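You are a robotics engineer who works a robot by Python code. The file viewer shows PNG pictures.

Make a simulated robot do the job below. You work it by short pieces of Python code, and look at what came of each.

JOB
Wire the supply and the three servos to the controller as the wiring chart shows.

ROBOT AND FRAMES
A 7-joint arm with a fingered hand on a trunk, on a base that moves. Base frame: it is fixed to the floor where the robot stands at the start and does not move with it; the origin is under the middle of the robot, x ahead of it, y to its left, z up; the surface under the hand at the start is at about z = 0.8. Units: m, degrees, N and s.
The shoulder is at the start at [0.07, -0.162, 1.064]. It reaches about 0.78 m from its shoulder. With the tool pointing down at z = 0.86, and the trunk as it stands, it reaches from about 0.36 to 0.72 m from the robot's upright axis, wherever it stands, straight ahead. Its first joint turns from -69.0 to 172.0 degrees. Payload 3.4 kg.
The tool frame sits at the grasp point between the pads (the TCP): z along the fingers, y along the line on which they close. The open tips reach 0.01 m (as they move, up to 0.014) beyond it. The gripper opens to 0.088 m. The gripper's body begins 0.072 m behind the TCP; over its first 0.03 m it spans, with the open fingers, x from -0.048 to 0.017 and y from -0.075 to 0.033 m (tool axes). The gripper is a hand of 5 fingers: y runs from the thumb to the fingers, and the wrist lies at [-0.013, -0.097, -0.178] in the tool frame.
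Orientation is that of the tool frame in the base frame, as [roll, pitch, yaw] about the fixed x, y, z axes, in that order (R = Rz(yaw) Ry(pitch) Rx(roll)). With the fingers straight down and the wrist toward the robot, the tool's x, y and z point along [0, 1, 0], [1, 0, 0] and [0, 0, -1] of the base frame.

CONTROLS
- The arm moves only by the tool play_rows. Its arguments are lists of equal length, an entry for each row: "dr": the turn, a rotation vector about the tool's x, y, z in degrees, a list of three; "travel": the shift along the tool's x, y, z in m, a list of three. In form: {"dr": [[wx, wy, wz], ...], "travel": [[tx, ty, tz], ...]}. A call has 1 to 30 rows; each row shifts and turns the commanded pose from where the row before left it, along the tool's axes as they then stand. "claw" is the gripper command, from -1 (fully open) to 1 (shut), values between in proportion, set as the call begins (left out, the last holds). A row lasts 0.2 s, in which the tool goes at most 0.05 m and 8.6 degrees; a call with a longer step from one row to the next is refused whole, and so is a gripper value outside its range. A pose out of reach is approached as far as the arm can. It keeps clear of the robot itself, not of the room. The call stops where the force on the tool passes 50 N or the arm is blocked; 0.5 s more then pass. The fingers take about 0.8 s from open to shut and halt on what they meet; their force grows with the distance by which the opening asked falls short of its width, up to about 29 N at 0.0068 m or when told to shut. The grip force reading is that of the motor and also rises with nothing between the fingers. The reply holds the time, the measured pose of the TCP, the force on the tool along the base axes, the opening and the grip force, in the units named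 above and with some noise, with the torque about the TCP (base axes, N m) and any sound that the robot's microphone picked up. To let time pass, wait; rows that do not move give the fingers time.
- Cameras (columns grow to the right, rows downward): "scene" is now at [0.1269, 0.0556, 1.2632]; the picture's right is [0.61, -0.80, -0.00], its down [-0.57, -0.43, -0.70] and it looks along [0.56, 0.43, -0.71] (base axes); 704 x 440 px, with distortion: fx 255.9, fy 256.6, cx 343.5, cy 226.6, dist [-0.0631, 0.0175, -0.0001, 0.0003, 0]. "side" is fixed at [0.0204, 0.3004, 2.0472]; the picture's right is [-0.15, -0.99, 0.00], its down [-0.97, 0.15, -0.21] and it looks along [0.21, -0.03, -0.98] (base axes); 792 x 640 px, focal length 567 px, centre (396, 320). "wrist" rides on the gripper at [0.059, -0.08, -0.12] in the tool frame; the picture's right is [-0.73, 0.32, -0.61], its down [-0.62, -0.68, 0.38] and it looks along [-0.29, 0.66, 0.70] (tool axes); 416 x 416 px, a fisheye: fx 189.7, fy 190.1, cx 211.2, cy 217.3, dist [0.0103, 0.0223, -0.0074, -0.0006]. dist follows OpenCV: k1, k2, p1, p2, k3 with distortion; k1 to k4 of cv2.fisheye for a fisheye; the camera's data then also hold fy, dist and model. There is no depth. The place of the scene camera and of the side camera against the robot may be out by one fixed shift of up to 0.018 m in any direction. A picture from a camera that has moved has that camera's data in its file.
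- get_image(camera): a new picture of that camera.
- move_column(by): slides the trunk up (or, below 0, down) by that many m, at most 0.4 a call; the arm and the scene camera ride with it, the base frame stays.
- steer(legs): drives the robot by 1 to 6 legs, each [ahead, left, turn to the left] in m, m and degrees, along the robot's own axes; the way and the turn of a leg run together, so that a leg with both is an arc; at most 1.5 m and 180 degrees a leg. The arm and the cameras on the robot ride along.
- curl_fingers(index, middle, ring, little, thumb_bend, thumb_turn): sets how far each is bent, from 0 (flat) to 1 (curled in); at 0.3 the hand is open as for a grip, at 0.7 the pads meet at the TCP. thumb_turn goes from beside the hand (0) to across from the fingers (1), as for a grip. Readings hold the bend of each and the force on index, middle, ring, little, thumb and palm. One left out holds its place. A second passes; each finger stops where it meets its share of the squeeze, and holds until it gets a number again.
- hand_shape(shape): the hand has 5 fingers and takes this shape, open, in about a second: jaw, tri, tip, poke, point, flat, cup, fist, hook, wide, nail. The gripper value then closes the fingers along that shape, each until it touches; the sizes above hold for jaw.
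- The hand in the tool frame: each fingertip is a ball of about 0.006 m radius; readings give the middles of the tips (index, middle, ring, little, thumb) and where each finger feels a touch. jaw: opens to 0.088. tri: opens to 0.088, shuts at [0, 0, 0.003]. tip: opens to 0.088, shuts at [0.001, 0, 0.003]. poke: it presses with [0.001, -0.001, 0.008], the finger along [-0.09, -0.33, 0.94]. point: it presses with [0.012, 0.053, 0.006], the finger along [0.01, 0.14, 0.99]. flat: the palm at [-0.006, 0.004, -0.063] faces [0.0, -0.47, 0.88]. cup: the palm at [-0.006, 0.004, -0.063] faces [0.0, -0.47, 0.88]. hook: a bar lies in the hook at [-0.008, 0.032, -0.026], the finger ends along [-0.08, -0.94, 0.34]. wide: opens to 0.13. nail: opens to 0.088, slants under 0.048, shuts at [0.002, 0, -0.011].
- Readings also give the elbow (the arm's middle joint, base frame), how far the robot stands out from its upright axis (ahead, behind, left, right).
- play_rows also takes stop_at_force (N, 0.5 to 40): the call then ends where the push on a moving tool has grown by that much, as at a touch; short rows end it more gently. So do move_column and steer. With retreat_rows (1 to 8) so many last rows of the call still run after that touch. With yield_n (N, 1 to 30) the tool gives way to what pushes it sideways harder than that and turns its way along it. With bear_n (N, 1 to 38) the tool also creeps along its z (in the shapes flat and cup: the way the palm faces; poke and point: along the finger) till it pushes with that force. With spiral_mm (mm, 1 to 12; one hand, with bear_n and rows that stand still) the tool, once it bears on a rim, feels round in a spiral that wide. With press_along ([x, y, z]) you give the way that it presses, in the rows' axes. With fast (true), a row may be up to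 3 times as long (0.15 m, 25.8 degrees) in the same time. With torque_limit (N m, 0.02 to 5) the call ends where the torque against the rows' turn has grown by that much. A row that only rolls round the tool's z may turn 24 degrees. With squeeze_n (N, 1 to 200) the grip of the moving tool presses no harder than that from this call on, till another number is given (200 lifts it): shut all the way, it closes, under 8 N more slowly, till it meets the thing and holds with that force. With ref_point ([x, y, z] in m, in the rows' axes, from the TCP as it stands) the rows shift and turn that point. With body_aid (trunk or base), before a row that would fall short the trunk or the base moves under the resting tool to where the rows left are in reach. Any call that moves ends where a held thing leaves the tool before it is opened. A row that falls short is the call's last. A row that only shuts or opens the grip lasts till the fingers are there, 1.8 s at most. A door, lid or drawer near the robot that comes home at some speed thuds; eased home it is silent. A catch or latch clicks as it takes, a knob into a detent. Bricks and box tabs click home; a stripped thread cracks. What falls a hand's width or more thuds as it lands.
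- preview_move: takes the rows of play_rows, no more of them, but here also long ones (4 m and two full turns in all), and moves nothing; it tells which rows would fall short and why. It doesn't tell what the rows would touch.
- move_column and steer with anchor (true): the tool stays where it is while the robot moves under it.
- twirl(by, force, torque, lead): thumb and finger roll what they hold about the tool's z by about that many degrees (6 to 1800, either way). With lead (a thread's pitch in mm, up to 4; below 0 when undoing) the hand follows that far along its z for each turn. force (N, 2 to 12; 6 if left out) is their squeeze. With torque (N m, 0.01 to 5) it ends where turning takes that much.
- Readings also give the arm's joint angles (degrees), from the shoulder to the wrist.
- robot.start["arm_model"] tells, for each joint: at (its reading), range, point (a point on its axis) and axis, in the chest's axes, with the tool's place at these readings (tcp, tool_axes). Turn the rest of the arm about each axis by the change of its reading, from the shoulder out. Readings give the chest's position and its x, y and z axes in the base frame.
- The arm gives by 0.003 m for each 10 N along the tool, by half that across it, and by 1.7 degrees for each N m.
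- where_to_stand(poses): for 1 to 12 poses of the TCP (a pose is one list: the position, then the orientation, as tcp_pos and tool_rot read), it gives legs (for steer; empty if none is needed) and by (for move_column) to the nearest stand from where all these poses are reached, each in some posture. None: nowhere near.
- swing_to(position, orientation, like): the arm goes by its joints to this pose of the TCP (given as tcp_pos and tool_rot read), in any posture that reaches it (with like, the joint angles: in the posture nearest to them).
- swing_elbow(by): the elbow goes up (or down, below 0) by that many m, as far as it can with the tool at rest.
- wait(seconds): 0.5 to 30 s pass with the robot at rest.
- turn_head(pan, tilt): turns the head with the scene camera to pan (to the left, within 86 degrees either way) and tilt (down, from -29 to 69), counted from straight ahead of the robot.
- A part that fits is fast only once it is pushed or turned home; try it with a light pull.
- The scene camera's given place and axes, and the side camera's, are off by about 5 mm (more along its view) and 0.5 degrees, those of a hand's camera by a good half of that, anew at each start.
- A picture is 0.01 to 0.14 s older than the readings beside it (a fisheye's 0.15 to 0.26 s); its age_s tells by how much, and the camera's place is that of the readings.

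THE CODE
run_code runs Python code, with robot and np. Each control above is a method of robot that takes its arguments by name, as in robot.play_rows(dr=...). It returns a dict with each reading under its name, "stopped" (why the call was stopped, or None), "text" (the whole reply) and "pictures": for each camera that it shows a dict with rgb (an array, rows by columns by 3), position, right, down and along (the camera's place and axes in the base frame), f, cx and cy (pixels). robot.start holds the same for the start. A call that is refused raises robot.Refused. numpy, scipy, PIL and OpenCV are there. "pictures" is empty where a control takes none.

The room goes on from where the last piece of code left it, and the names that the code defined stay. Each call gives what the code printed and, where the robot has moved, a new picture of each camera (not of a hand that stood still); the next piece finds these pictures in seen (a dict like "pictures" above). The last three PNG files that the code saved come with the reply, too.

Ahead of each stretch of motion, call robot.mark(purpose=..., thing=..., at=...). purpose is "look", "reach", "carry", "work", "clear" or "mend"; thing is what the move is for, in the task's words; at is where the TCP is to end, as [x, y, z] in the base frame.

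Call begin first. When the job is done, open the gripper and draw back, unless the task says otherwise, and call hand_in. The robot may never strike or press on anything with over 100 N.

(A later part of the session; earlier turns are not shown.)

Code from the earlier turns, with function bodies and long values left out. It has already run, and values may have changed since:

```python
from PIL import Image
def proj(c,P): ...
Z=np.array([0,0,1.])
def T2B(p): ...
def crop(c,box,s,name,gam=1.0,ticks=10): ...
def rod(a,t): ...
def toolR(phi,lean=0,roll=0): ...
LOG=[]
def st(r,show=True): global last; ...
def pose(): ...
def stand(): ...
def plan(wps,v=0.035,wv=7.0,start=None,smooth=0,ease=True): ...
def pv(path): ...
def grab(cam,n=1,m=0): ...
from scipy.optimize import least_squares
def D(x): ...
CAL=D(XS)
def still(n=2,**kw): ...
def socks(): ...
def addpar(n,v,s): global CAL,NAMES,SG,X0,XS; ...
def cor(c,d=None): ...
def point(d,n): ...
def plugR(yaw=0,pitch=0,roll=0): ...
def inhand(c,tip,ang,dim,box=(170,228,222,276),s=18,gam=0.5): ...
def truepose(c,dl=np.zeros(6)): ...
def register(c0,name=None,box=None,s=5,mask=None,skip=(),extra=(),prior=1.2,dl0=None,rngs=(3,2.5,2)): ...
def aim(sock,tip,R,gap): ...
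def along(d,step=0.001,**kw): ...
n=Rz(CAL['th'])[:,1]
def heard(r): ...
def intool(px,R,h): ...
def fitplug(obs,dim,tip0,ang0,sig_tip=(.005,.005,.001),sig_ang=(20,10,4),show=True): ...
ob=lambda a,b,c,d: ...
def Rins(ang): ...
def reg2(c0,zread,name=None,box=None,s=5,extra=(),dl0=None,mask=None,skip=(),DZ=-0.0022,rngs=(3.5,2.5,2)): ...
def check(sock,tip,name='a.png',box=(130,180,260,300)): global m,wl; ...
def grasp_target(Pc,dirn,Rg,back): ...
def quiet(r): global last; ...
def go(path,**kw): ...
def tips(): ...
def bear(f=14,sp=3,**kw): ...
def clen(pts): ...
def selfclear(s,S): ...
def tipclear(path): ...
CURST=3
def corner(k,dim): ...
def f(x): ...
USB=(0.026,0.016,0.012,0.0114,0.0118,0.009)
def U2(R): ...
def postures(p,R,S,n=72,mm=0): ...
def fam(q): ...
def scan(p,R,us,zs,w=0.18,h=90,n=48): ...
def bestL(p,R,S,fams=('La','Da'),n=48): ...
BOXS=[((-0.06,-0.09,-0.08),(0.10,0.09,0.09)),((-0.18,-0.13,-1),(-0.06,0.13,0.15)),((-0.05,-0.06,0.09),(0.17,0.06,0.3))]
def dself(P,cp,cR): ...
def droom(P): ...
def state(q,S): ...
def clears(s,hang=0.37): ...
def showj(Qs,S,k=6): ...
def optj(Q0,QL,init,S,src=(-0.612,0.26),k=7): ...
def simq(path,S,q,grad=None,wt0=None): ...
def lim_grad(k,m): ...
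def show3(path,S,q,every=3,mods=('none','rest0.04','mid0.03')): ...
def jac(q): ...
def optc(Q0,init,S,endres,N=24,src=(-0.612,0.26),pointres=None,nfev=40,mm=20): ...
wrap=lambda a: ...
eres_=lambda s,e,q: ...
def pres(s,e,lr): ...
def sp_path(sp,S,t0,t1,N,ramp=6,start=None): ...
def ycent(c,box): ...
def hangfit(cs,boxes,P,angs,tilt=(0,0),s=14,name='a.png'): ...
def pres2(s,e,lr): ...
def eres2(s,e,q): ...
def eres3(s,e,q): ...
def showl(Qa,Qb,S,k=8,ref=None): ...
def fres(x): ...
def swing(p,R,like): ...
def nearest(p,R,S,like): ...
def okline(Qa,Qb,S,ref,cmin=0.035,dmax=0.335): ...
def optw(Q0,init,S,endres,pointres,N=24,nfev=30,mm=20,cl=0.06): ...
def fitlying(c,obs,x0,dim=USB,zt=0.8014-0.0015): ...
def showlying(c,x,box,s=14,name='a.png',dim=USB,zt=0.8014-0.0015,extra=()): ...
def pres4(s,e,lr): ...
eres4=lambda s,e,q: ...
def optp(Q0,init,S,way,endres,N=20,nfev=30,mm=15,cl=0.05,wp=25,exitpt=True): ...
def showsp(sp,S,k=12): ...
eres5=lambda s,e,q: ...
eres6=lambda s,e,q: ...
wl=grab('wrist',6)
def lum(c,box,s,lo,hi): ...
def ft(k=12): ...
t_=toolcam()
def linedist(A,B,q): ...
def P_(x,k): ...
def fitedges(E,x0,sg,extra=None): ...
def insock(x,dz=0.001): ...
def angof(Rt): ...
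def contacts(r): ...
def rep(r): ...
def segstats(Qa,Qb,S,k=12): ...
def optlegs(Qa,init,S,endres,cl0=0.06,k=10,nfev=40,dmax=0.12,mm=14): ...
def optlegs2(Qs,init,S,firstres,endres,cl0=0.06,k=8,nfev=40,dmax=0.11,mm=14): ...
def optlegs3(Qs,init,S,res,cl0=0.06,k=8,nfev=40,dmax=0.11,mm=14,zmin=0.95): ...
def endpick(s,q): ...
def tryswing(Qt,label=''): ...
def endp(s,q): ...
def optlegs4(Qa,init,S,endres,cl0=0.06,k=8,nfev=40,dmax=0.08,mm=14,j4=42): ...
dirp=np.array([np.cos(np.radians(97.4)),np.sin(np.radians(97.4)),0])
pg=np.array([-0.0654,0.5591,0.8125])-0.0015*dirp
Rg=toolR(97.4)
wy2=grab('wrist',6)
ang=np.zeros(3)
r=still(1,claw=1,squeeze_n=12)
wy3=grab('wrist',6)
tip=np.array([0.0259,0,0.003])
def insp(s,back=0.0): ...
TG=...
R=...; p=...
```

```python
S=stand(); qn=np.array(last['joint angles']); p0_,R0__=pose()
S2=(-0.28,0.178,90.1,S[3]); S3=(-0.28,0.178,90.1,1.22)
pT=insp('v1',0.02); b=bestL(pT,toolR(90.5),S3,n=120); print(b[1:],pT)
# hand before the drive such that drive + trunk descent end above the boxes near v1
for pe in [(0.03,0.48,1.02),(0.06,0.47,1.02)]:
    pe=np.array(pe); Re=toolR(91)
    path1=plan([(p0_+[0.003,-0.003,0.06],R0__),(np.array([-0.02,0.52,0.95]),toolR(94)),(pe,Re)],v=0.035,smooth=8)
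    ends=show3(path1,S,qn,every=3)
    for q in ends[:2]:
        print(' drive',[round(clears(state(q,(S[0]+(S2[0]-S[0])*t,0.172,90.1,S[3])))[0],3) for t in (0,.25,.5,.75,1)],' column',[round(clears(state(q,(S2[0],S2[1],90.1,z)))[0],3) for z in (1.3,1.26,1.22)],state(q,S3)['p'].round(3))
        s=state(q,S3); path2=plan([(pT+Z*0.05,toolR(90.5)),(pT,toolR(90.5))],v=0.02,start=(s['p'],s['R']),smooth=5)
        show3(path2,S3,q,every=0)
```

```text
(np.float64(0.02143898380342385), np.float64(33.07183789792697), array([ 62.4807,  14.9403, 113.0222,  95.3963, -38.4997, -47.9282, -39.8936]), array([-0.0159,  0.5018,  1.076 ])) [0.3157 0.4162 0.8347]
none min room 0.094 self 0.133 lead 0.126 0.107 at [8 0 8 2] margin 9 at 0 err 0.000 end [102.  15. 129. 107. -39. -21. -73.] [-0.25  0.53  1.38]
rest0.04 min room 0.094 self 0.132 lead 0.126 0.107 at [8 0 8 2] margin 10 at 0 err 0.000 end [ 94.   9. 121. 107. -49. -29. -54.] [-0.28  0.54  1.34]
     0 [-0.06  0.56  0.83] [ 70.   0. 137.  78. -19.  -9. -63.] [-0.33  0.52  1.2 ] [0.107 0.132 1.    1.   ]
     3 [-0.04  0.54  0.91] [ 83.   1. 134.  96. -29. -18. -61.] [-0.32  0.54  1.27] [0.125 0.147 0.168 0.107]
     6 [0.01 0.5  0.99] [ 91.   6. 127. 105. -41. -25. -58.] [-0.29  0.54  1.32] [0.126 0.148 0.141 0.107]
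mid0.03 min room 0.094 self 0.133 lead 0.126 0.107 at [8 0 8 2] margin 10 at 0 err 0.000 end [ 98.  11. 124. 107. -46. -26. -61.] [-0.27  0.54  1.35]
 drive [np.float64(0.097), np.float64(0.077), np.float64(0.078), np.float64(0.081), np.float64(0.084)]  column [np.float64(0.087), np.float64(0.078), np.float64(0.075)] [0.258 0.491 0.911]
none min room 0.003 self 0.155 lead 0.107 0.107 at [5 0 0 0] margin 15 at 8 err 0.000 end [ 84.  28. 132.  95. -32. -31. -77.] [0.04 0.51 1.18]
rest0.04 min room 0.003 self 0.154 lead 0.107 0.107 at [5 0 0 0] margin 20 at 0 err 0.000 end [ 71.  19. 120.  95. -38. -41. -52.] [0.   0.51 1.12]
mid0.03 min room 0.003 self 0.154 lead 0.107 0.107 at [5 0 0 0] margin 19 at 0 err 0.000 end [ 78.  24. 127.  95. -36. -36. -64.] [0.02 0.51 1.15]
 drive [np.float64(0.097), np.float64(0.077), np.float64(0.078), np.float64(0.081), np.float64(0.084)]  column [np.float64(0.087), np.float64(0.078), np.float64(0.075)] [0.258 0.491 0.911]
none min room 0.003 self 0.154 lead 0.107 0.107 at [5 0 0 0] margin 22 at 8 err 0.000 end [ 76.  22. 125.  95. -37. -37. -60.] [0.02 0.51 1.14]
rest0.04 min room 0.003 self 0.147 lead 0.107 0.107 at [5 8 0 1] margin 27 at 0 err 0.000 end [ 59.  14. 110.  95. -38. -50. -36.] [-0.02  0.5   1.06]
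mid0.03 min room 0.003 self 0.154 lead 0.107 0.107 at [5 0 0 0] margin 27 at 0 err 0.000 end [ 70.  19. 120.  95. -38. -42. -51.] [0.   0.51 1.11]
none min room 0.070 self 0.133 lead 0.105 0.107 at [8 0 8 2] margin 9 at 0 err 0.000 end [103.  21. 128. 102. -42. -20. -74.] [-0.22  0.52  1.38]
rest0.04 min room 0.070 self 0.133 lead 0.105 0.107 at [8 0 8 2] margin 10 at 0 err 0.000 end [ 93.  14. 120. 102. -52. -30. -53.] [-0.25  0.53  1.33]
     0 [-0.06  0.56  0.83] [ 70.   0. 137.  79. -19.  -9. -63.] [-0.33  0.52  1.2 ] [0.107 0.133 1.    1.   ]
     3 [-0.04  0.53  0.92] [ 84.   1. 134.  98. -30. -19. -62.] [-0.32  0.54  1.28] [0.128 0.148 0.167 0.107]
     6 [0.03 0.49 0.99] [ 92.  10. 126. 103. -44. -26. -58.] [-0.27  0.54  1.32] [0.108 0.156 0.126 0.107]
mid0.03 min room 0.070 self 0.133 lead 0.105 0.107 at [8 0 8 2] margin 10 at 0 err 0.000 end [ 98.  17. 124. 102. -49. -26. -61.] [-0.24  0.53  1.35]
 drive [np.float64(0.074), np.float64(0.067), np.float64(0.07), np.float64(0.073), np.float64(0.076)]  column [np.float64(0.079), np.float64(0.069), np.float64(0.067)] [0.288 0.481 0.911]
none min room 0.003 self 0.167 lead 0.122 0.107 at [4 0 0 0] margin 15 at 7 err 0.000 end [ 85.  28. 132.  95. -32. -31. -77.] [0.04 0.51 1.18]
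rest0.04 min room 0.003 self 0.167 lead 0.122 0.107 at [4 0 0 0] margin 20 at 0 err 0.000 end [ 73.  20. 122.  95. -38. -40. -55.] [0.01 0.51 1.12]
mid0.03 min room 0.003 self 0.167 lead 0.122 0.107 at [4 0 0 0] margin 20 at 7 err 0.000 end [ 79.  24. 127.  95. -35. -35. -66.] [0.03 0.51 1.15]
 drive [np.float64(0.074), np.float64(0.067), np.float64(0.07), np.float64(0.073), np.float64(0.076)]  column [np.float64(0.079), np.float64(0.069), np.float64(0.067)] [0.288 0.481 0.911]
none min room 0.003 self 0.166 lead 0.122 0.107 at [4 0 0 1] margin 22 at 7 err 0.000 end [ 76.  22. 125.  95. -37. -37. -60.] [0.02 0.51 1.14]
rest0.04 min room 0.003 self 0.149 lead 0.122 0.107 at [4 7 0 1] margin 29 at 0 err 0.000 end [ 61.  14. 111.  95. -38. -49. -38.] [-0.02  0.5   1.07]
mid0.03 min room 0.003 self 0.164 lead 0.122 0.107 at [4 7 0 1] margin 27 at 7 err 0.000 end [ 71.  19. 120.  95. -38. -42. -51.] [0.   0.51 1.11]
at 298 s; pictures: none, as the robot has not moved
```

```python
robot.mark(purpose='carry',thing='second yellow plug to the SHOULDER servo',at=T2B(insp('v1')).tolist())
pe=np.array([0.065,0.478,1.02])
path1=plan([(p0_+[0.003,-0.003,0.06],R0__),(np.array([-0.02,0.52,0.95]),toolR(94)),(pe,toolR(91))],v=0.035,smooth=8)
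r=go(path1); rep(r)
S=stand()
if r['width']>0.009 and not r['stopped']:
    r=robot.steer(legs=[[round(0.177-S[1],4),round(-(-0.28-S[0]),4),0]]); st(r); rep(r)
```

```text
t 300.7 stop  p [0.0653 0.478  1.0196] phi 91.1 zdir [ 0.005  0.    -1.   ] F [-0.2  0.6  0.3] w 0.0121 gf 12.3
   q [103.3, 20.8, 128.5, 100.9, -42.0, -18.8, -74.1] el [-0.217  0.514  1.379] stand [-0.507  0.166 90.146  1.33 ]
    [] T [0.01 0.01 0.01] [[0.0075, 0.011, 0.0032], [-0.0078, 0.0109, 0.0029], [-0.0004, -0.0132, 0.0023]] [4.9, 4.9, 0.0, 0.0, 10.0, 0.0] mF 
t 303.3 stop None p [0.2904 0.4858 1.0205] phi 91.1 zdir [ 0.005  0.    -1.   ] F [ 0.4  0.  -0.7] w 0.0123 gf 12.2
   q [103.3, 20.8, 128.5, 100.9, -41.9, -18.7, -74.1] el [0.004 0.527 1.38 ] stand [-0.284  0.178 90.046  1.33 ]
    [] T [ 0.    0.02 -0.03] [[0.0075, 0.011, 0.0032], [-0.0078, 0.0109, 0.0029], [-0.001, -0.0127, 0.0025]] [5.1, 5.4, 0.0, 0.0, 10.6, 0.0] mF
at 303 s; pictures: scene, wrist, side
```

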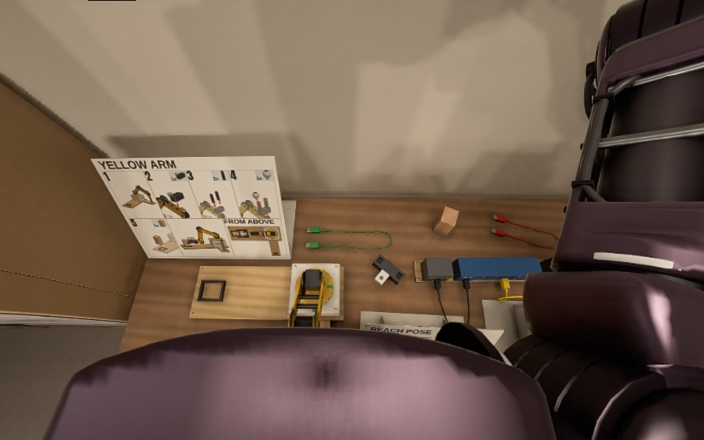

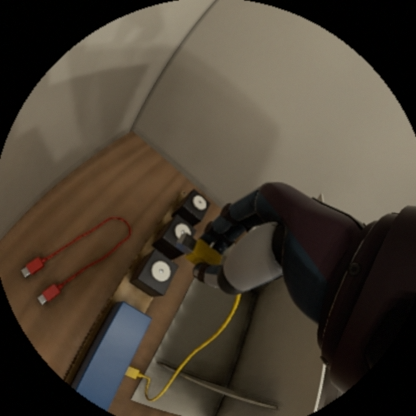

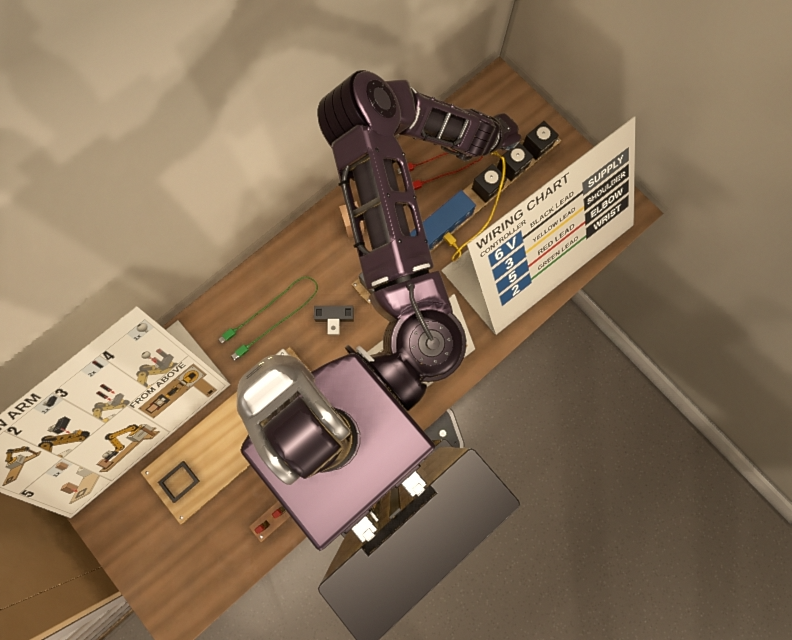

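```python
CURST=4
r=robot.move_column(by=-0.105); st(r); rep(r)
wv=grab('wrist',8); wv['st']=CURST
Image.fromarray(inhand(wv,tip,ang,USB,box=(168,225,228,285),s=16,gam=0.6)).save('a.png')
crop(wv,(168,225,228,285),16,'b.png',gam=0.6,ticks=5)
m=reg2(wv,pose()[0][2],'c.png',(60,130,300,400),4,extra=socks(),dl0=[-0.004,0.001,-0.002,0,0,0],rngs=(6,3.5,2.5,2))
```

```text
t 305.1 stop None p [0.291  0.4854 0.9159] phi 91.1 zdir [ 0.005  0.    -1.   ] F [ 0.1 -0.3 -0.6] w 0.0122 gf 11.9
   q [103.5, 21.0, 128.6, 100.9, -41.8, -18.6, -74.5] el [0.006 0.523 1.275] stand [-0.284  0.177 90.046  1.226]
    [] T [-0.02  0.02 -0.02] [[0.0075, 0.011, 0.0032], [-0.0078, 0.0109, 0.0029], [-0.001, -0.0127, 0.0025]] [5.1, 5.4, 0.0, 0.0, 10.3, 0.0] mF 
reg [-1.45  2.38 -1.58 -0.35 -0.01  0.03] n 243 mad 0.28
at 305 s; pictures: scene, wrist, side, a.png, b.png, c.png
```

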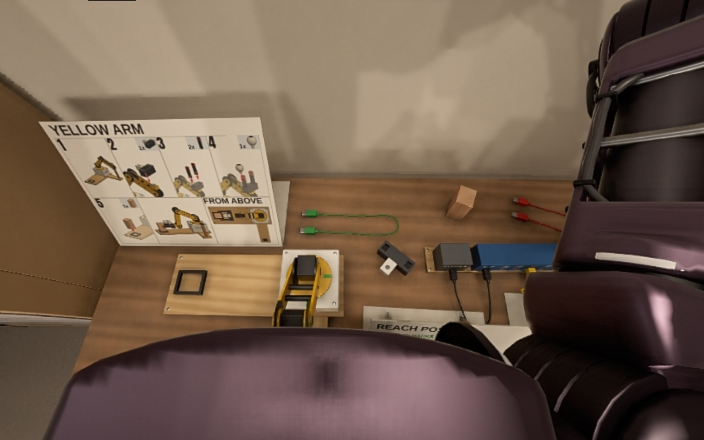

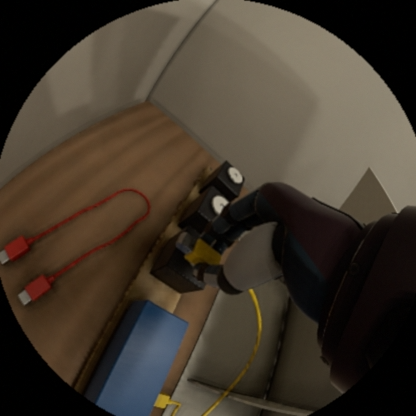

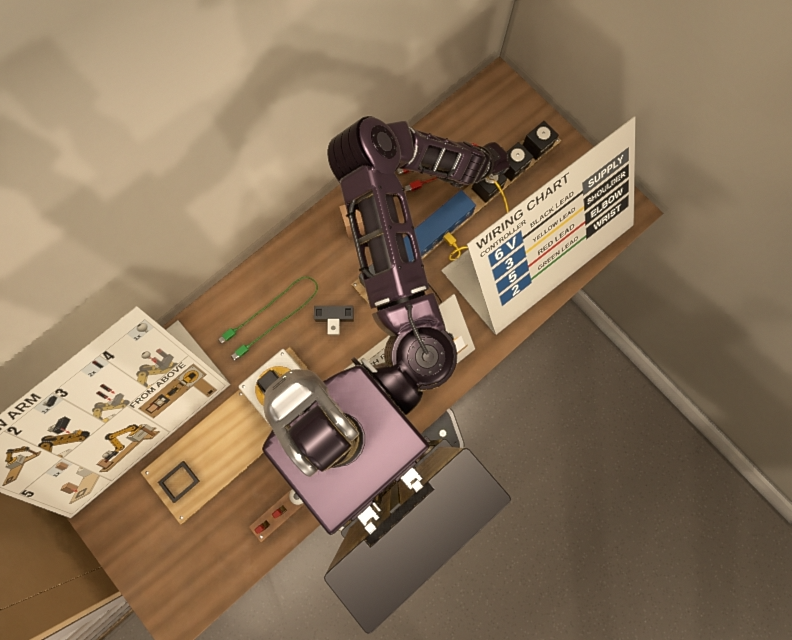

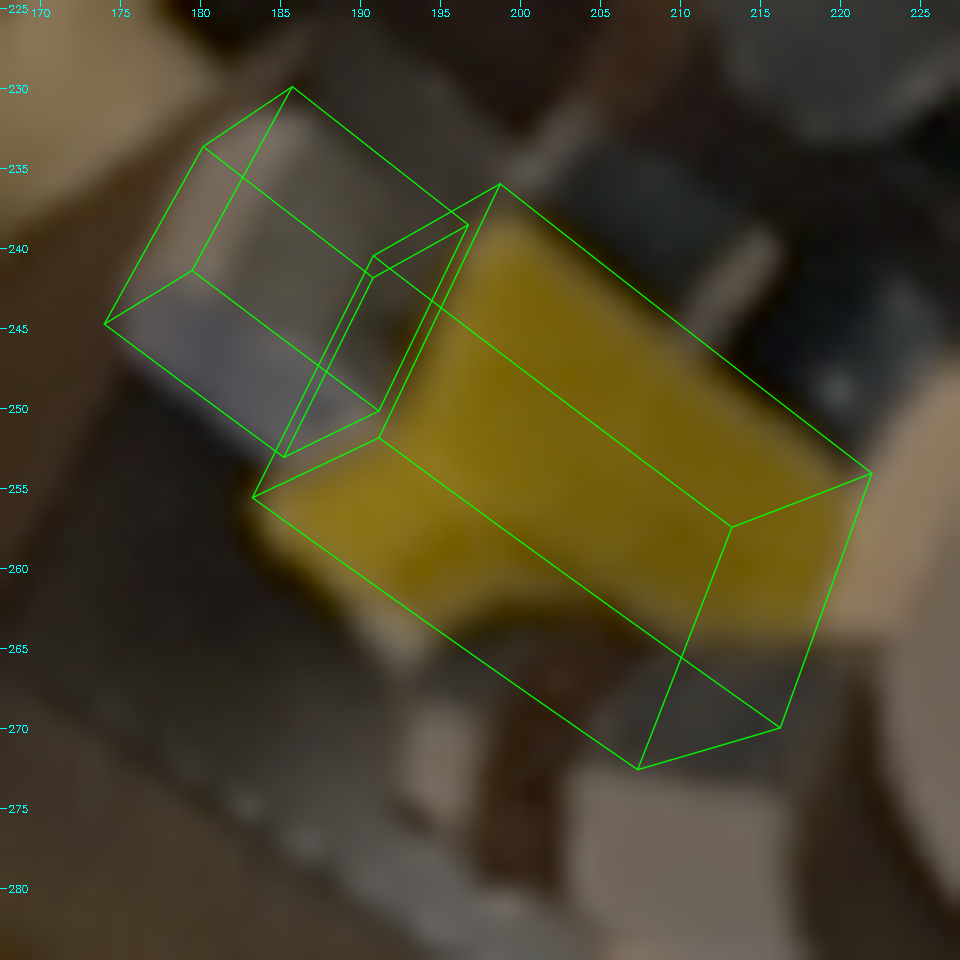

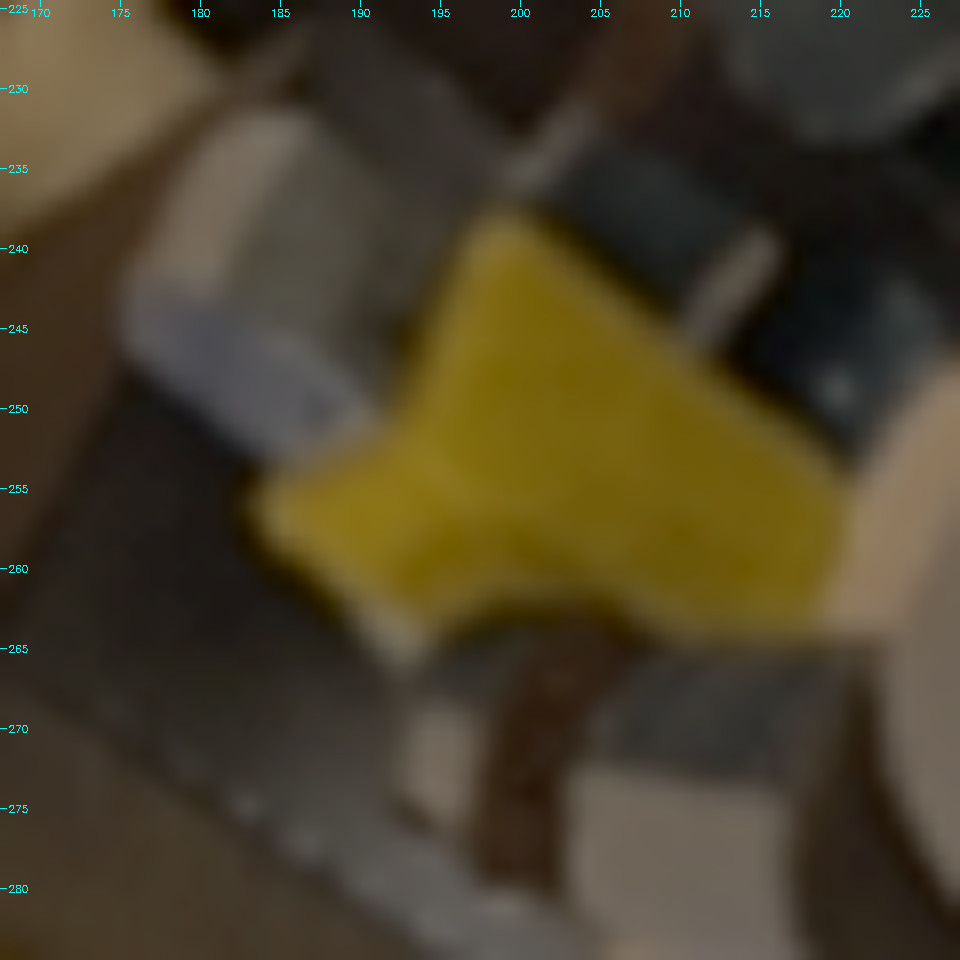

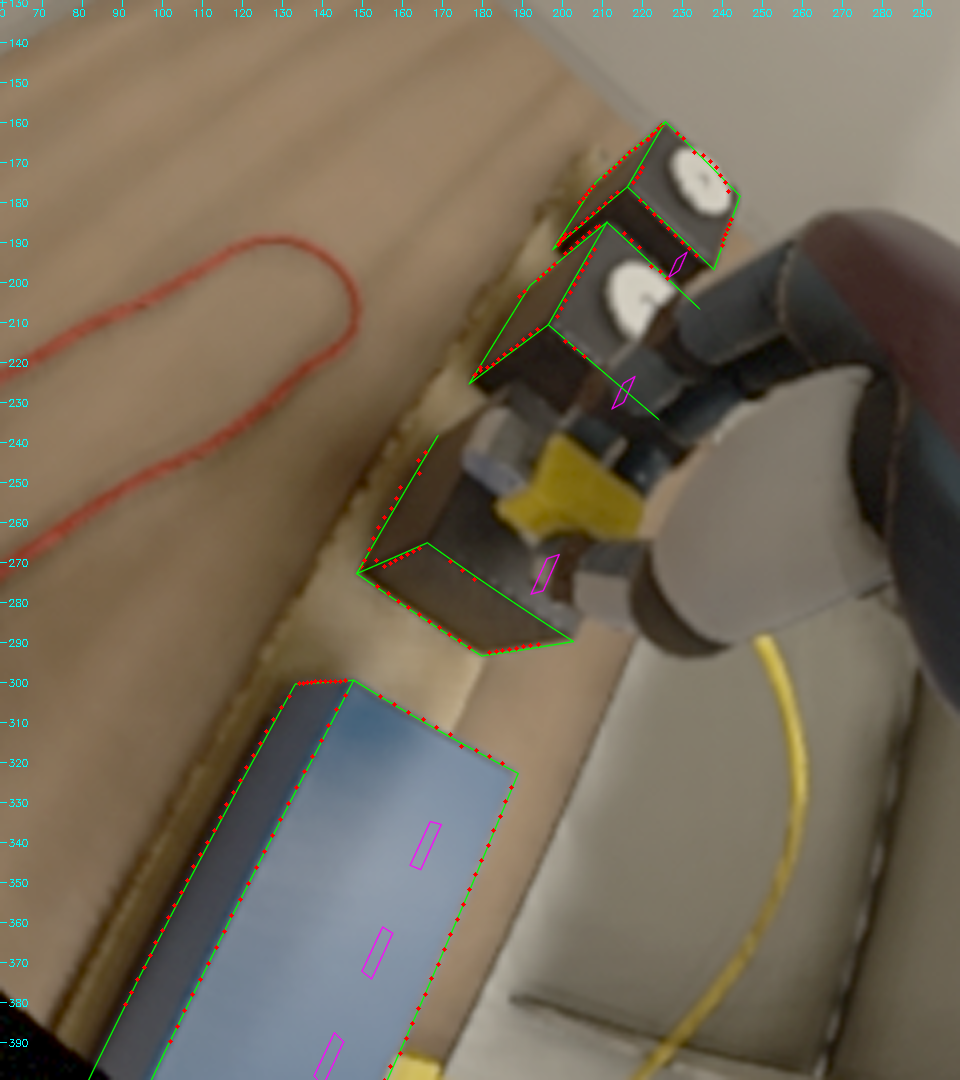

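```python
def fithand(obs,rs,x0=None,sg=(.003,.003,.0015,8,8,3)):
    x0=np.array([0.0259,-0.001,0.003,0,0,0]) if x0 is None else x0; sg=np.array(sg)
    Q=np.array([corner(k,USB) for k,_ in obs]); M=np.array([o[1] for o in obs],float)
    Cc=np.mean([[r['fingertips'][i] for i in (0,1,4)] for r in rs],0)
    def f(x):
        Rp=plugR(*x[3:]); P=x[:3]+(Q-[USB[0]/2+USB[3],0,0])@Rp.T; lat=-(Cc-x[:3])@Rp[:,1]
        return np.r_[((proj(t_,P)-M)/0.6).ravel(),(lat[0]-lat[1])/0.0009,((lat[0]+lat[1])/2+lat[2]+0.0003)/0.0009,(x-x0)/sg]
    s=least_squares(f,x0,x_scale=sg); e=np.sqrt(np.diag(np.linalg.inv(s.jac.T@s.jac)))
    print('tip',s.x[:3].round(4),'ang',s.x[3:].round(1),'+-',(e*[1e3,1e3,1e3,1,1,1]).round(1),'res',(s.fun[:-8]*0.6).round(1),s.fun[-8:-6].round(1)); return s.x[:3],s.x[3:]
BK=[('b',1,-1,1),('b',1,1,1),('b',1,1,-1),('b',-1,-1,1),('t',1,-1,1),('t',1,1,1),('t',1,1,-1)]
tip,ang=fithand(list(zip(BK,[(198.8,237.0),(192.0,252.3),(182.7,255.8),(221.4,254.4),(186.2,230.8),(180.0,242.6),(174.4,245.4)])),LOG[-4:])
p,R=truepose(wv,m['dl']); off=pose()[0]-p; print('off',off)
def Rlean(R,lean): return rod(np.array([1.,0,0]),np.radians(-lean))@R
Ri=Rins(ang); print(Ri.round(3))
def tgt(sock,gap,dz,lean): 
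    Rr=Rlean(Ri,lean); return aim(sock,tip,Rr,gap)+Z*(dz+0.0007)+off,Rr
S=stand(); qn=np.array(last['joint angles'])
wps=[tgt('v1',0.004,0.066,8),tgt('v1',0.005,0.04,8),tgt('v1',0.005,0.012,4),tgt('v1',0.005,0,0)]
for w in wps: print(w[0].round(4),w[1][:,2].round(2))
path=plan(wps,v=0.016,wv=4,smooth=4); show3(path,S,qn,every=1); pv(path)
```

```text
tip [ 0.0258 -0.0009  0.0021] ang [-0.8  2.5  0.7] +- [0.3 0.5 0.9 0.9 1.4 1.7] res [ 0.1 -0.3 -0.3  0.5  0.4  0.5  0.   0.4 -0.1 -0.3  0.1 -0.4 -0.3 -0. ] [ 0.4 -0.6]
off [-0.0003 -0.0034  0.0024]
[[ 0.006  1.     0.013]
 [ 0.999 -0.005 -0.043]
 [-0.043  0.013 -0.999]]
[0.3159 0.4183 0.9056] [ 0.01 -0.18 -0.98]
[0.3159 0.4173 0.8796] [ 0.01 -0.18 -0.98]
[0.3159 0.4169 0.8498] [ 0.01 -0.11 -0.99]
[0.3159 0.4166 0.836 ] [ 0.01 -0.04 -1.  ]
none min room 0.030 self 0.168 lead 0.119 0.107 at [9 0 4 5] margin 15 at 9 err 0.000 end [ 83.  27. 132.  93. -33. -26. -75.] [0.04 0.51 1.18]
rest0.04 min room 0.029 self 0.168 lead 0.119 0.107 at [9 0 4 5] margin 19 at 0 err 0.000 end [ 74.  20. 123.  93. -40. -34. -54.] [0.01 0.51 1.13]
     0 [0.29 0.48 0.91] [102.  22. 128. 100. -44. -19. -72.] [0.01 0.52 1.27] [0.069 0.168 0.127 0.107]
     1 [0.3  0.46 0.91] [101.  22. 127. 100. -47. -18. -71.] [0.01 0.52 1.26] [0.062 0.171 0.124 0.107]
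     2 [0.3  0.45 0.91] [100.  23. 126.  99. -50. -18. -69.] [0.02 0.52 1.26] [0.055 0.174 0.123 0.107]
     3 [0.31 0.43 0.91] [ 98.  23. 125.  99. -52. -18. -67.] [0.02 0.52 1.25] [0.047 0.177 0.124 0.107]
     4 [0.32 0.42 0.9 ] [ 96.  24. 125.  98. -54. -18. -65.] [0.02 0.52 1.24] [0.04  0.18  0.119 0.107]
     5 [0.32 0.42 0.89] [ 92.  24. 125.  97. -54. -20. -62.] [0.02 0.52 1.22] [0.037 0.18  0.124 0.107]
     6 [0.32 0.42 0.87] [ 87.  23. 125.  95. -52. -22. -60.] [0.02 0.52 1.2 ] [0.035 0.179 0.127 0.107]
     7 [0.32 0.42 0.86] [ 82.  22. 125.  94. -48. -26. -58.] [0.01 0.52 1.17] [0.033 0.176 1.    1.   ]
     8 [0.32 0.42 0.84] [ 77.  21. 124.  93. -43. -31. -56.] [0.01 0.52 1.15] [0.031 0.172 1.    1.   ]
     9 [0.32 0.42 0.84] [ 74.  20. 123.  93. -40. -34. -54.] [0.01 0.51 1.13] [0.029 0.169 1.    1.   ]
mid0.03 min room 0.029 self 0.168 lead 0.119 0.107 at [9 0 4 5] margin 19 at 0 err 0.000 end [ 79.  24. 128.  93. -37. -30. -64.] [0.02 0.51 1.16]
every row is in reach
fingertips at the last pose, as now bent (base frame): [[0.534, -0.048, 0.831], [0.521, -0.056, 0.832], [0.504, -0.049, 0.89], [0.495, -0.053, 0.896], [0.514, -0.032, 0.832]]
at 305 s; pictures: scene, wrist, side
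```

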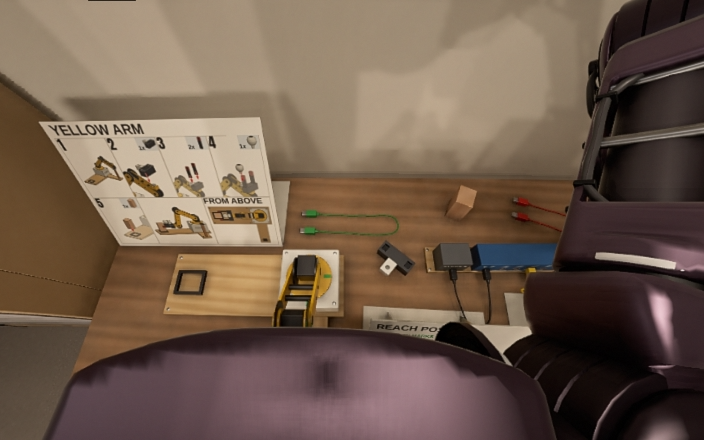

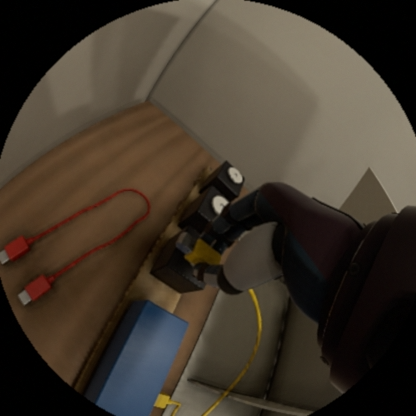

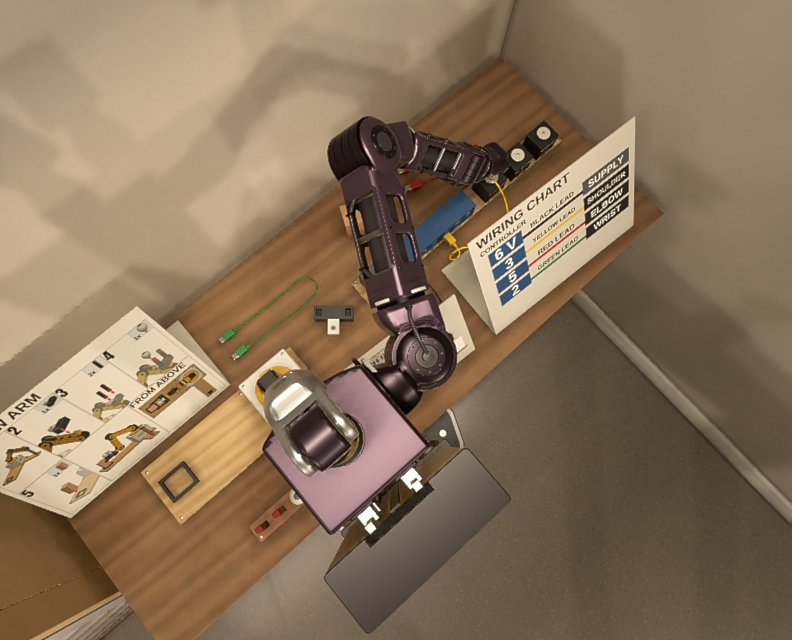

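```python
wps=[tgt('v1',0.006,0.066,8),tgt('v1',0.006,0.04,8),tgt('v1',0.006,0.012,4),tgt('v1',0.005,0,0)]
path=plan(wps,v=0.016,wv=4,smooth=4); r=go(path+[path[-1]]); rep(r)
p,R=check('v1',tip,'a.png',box=(110,150,280,340)); wv2=wl
Image.fromarray(inhand(wv2,tip,ang,USB,box=(168,225,228,285),s=16,gam=0.5)).save('b.png')
print((R@plugR(*ang)).round(3))
```

```text
t 307.5 stop  p [0.3149 0.4182 0.8332] phi 89.6 zdir [ 0.014 -0.042 -0.999] F [ 0.4 -0.   0. ] w 0.0122 gf 12.2
   q [82.9, 26.0, 131.1, 93.8, -32.8, -27.3, -73.4] el [0.03  0.511 1.172] stand [-0.283  0.177 90.046  1.226]
    [] T [ 0.02  0.01 -0.02] [[0.0075, 0.011, 0.0032], [-0.0078, 0.0109, 0.0029], [-0.001, -0.0127, 0.0025]] [4.9, 5.2, 0.0, 0.0, 10.3, 0.0] mF 
reg [-1.67  0.65 -2.34 -0.04 -0.77 -0.15] n 163 mad 0.25 tip-socket [-0.2 -5.2 -0.7]
[[-0.009 -1.    -0.015]
 [ 1.    -0.009  0.   ]
 [-0.    -0.015  1.   ]]
at 308 s; pictures: scene, wrist, side, a.png, b.png
```

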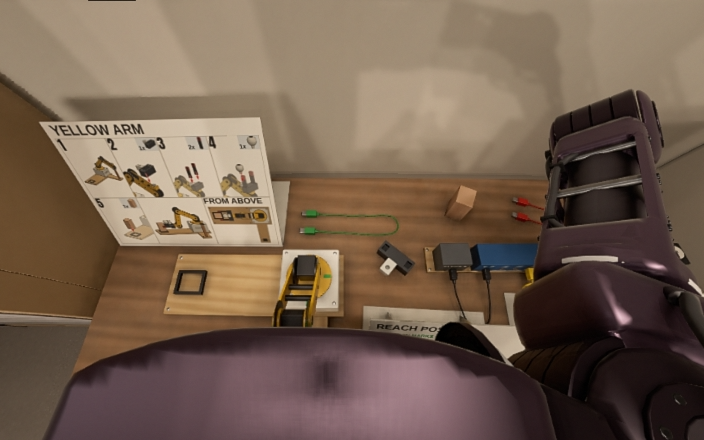

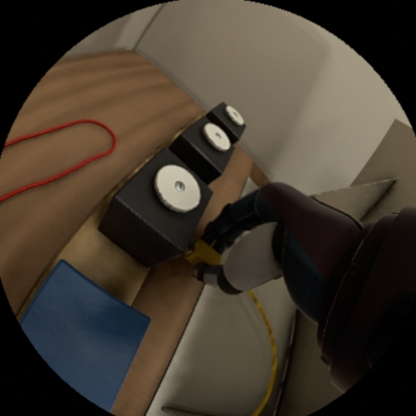

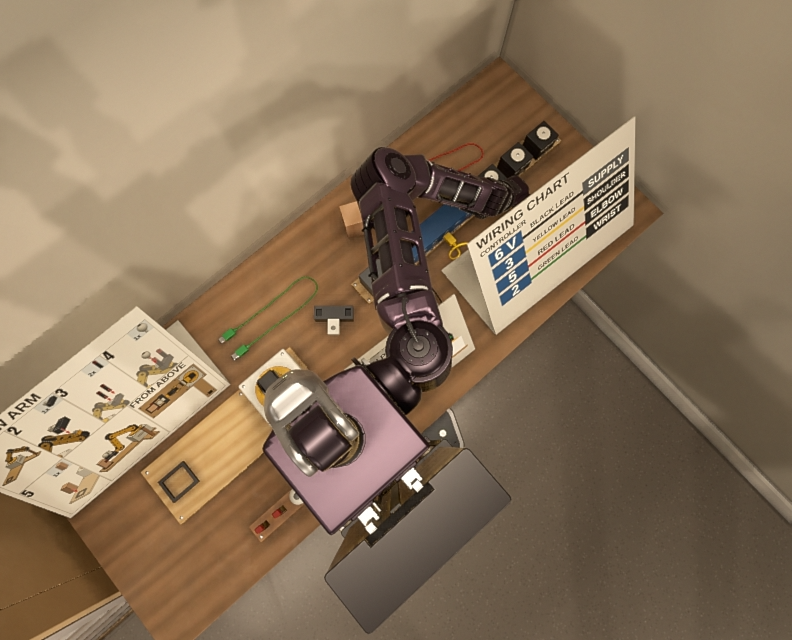

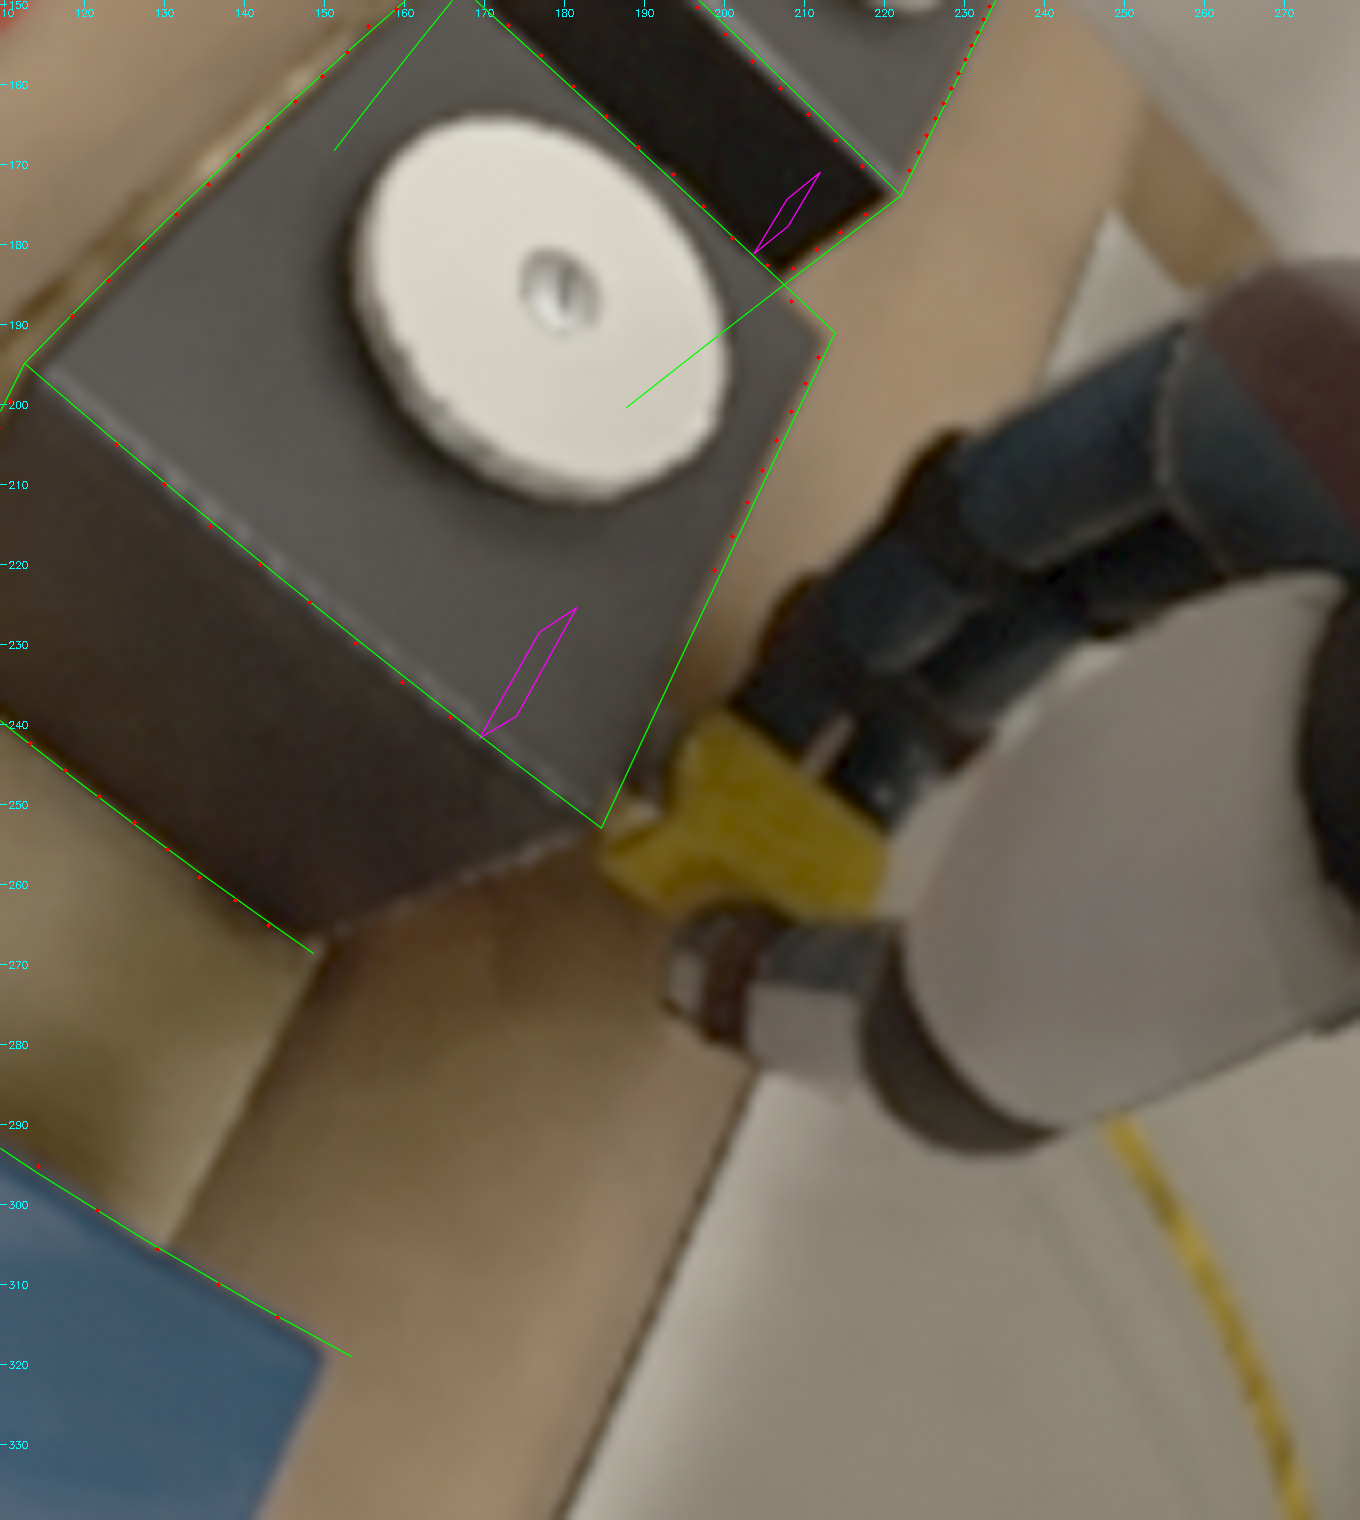

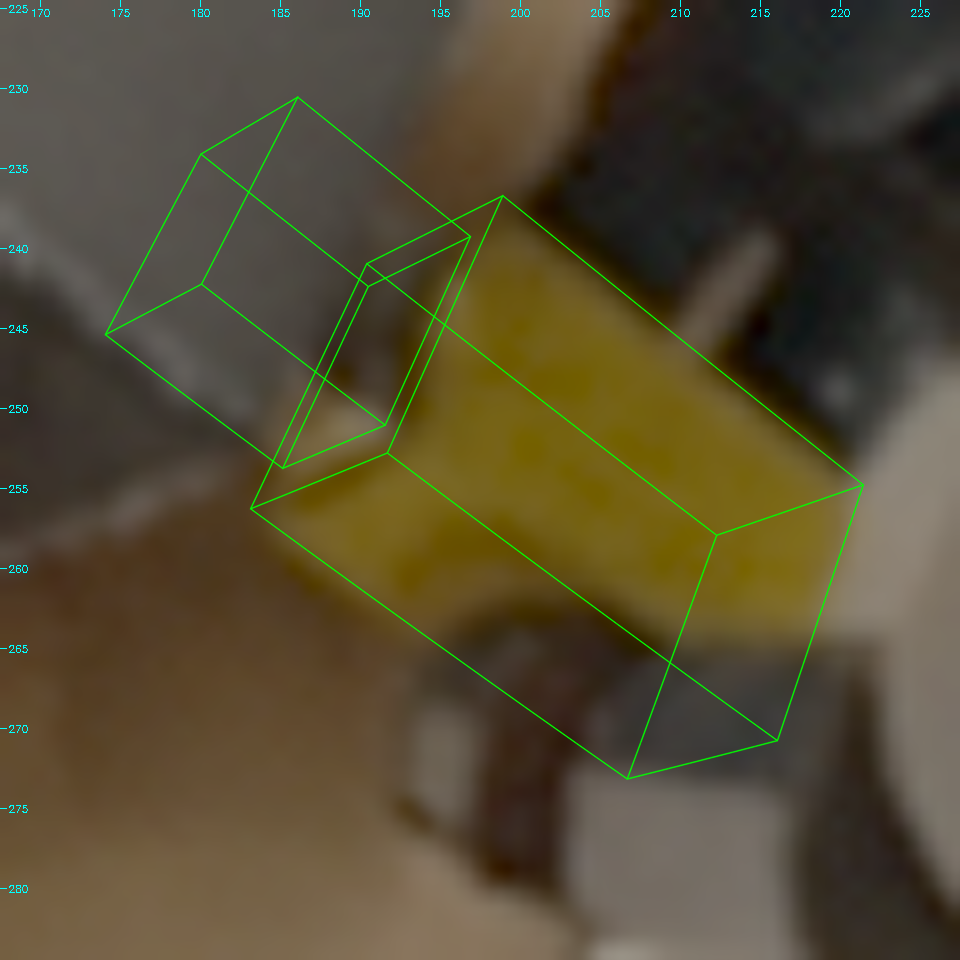

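```python
robot.mark(purpose='work',thing='yellow plug into the SHOULDER servo',at=T2B(insp('v1')).tolist())
def advance(corr,d=0.014,f=3.5):
    p,R=pose(); p1=p+np.array(corr)+n*0.002
    return go([(p,R),(p1,R)]+[(p1+n*x,R) for x in np.arange(0.002,d-0.001,0.002)],stop_at_force=f)
r=advance([0.0002,0,0.0014]); rep(r)
p,R=check('v1',tip,'a.png',box=(140,190,250,300)); wv3=wl
Image.fromarray(inhand(wv3,tip,ang,USB,box=(168,225,228,285),s=16,gam=0.5)).save('b.png')
```

```text
t 309.5 stop stopped in row 7: the force on the tool  p [0.3161 0.428  0.8347] phi 89.8 zdir [ 0.014 -0.042 -0.999] F [0.5 1.7 1. ] w 0.0122 gf 12.5
   q [83.9, 25.8, 131.2, 92.9, -34.1, -25.5, -72.5] el [0.032 0.512 1.178] stand [-0.283  0.177 90.071  1.226]
    [] T [0.06 0.01 0.01] [[0.0075, 0.011, 0.0032], [-0.007, 0.0116, 0.0028], [0.0, -0.0134, 0.0025]] [5.5, 5.5, 0.1, 0.0, 10.6, 0.1] mF 
reg [-0.94  0.92 -2.96 -0.08 -0.37  0.11] n 164 mad 0.29 tip-socket [-0.5  4.6  1. ]
at 310 s; pictures: scene, wrist, side, a.png, b.png
```

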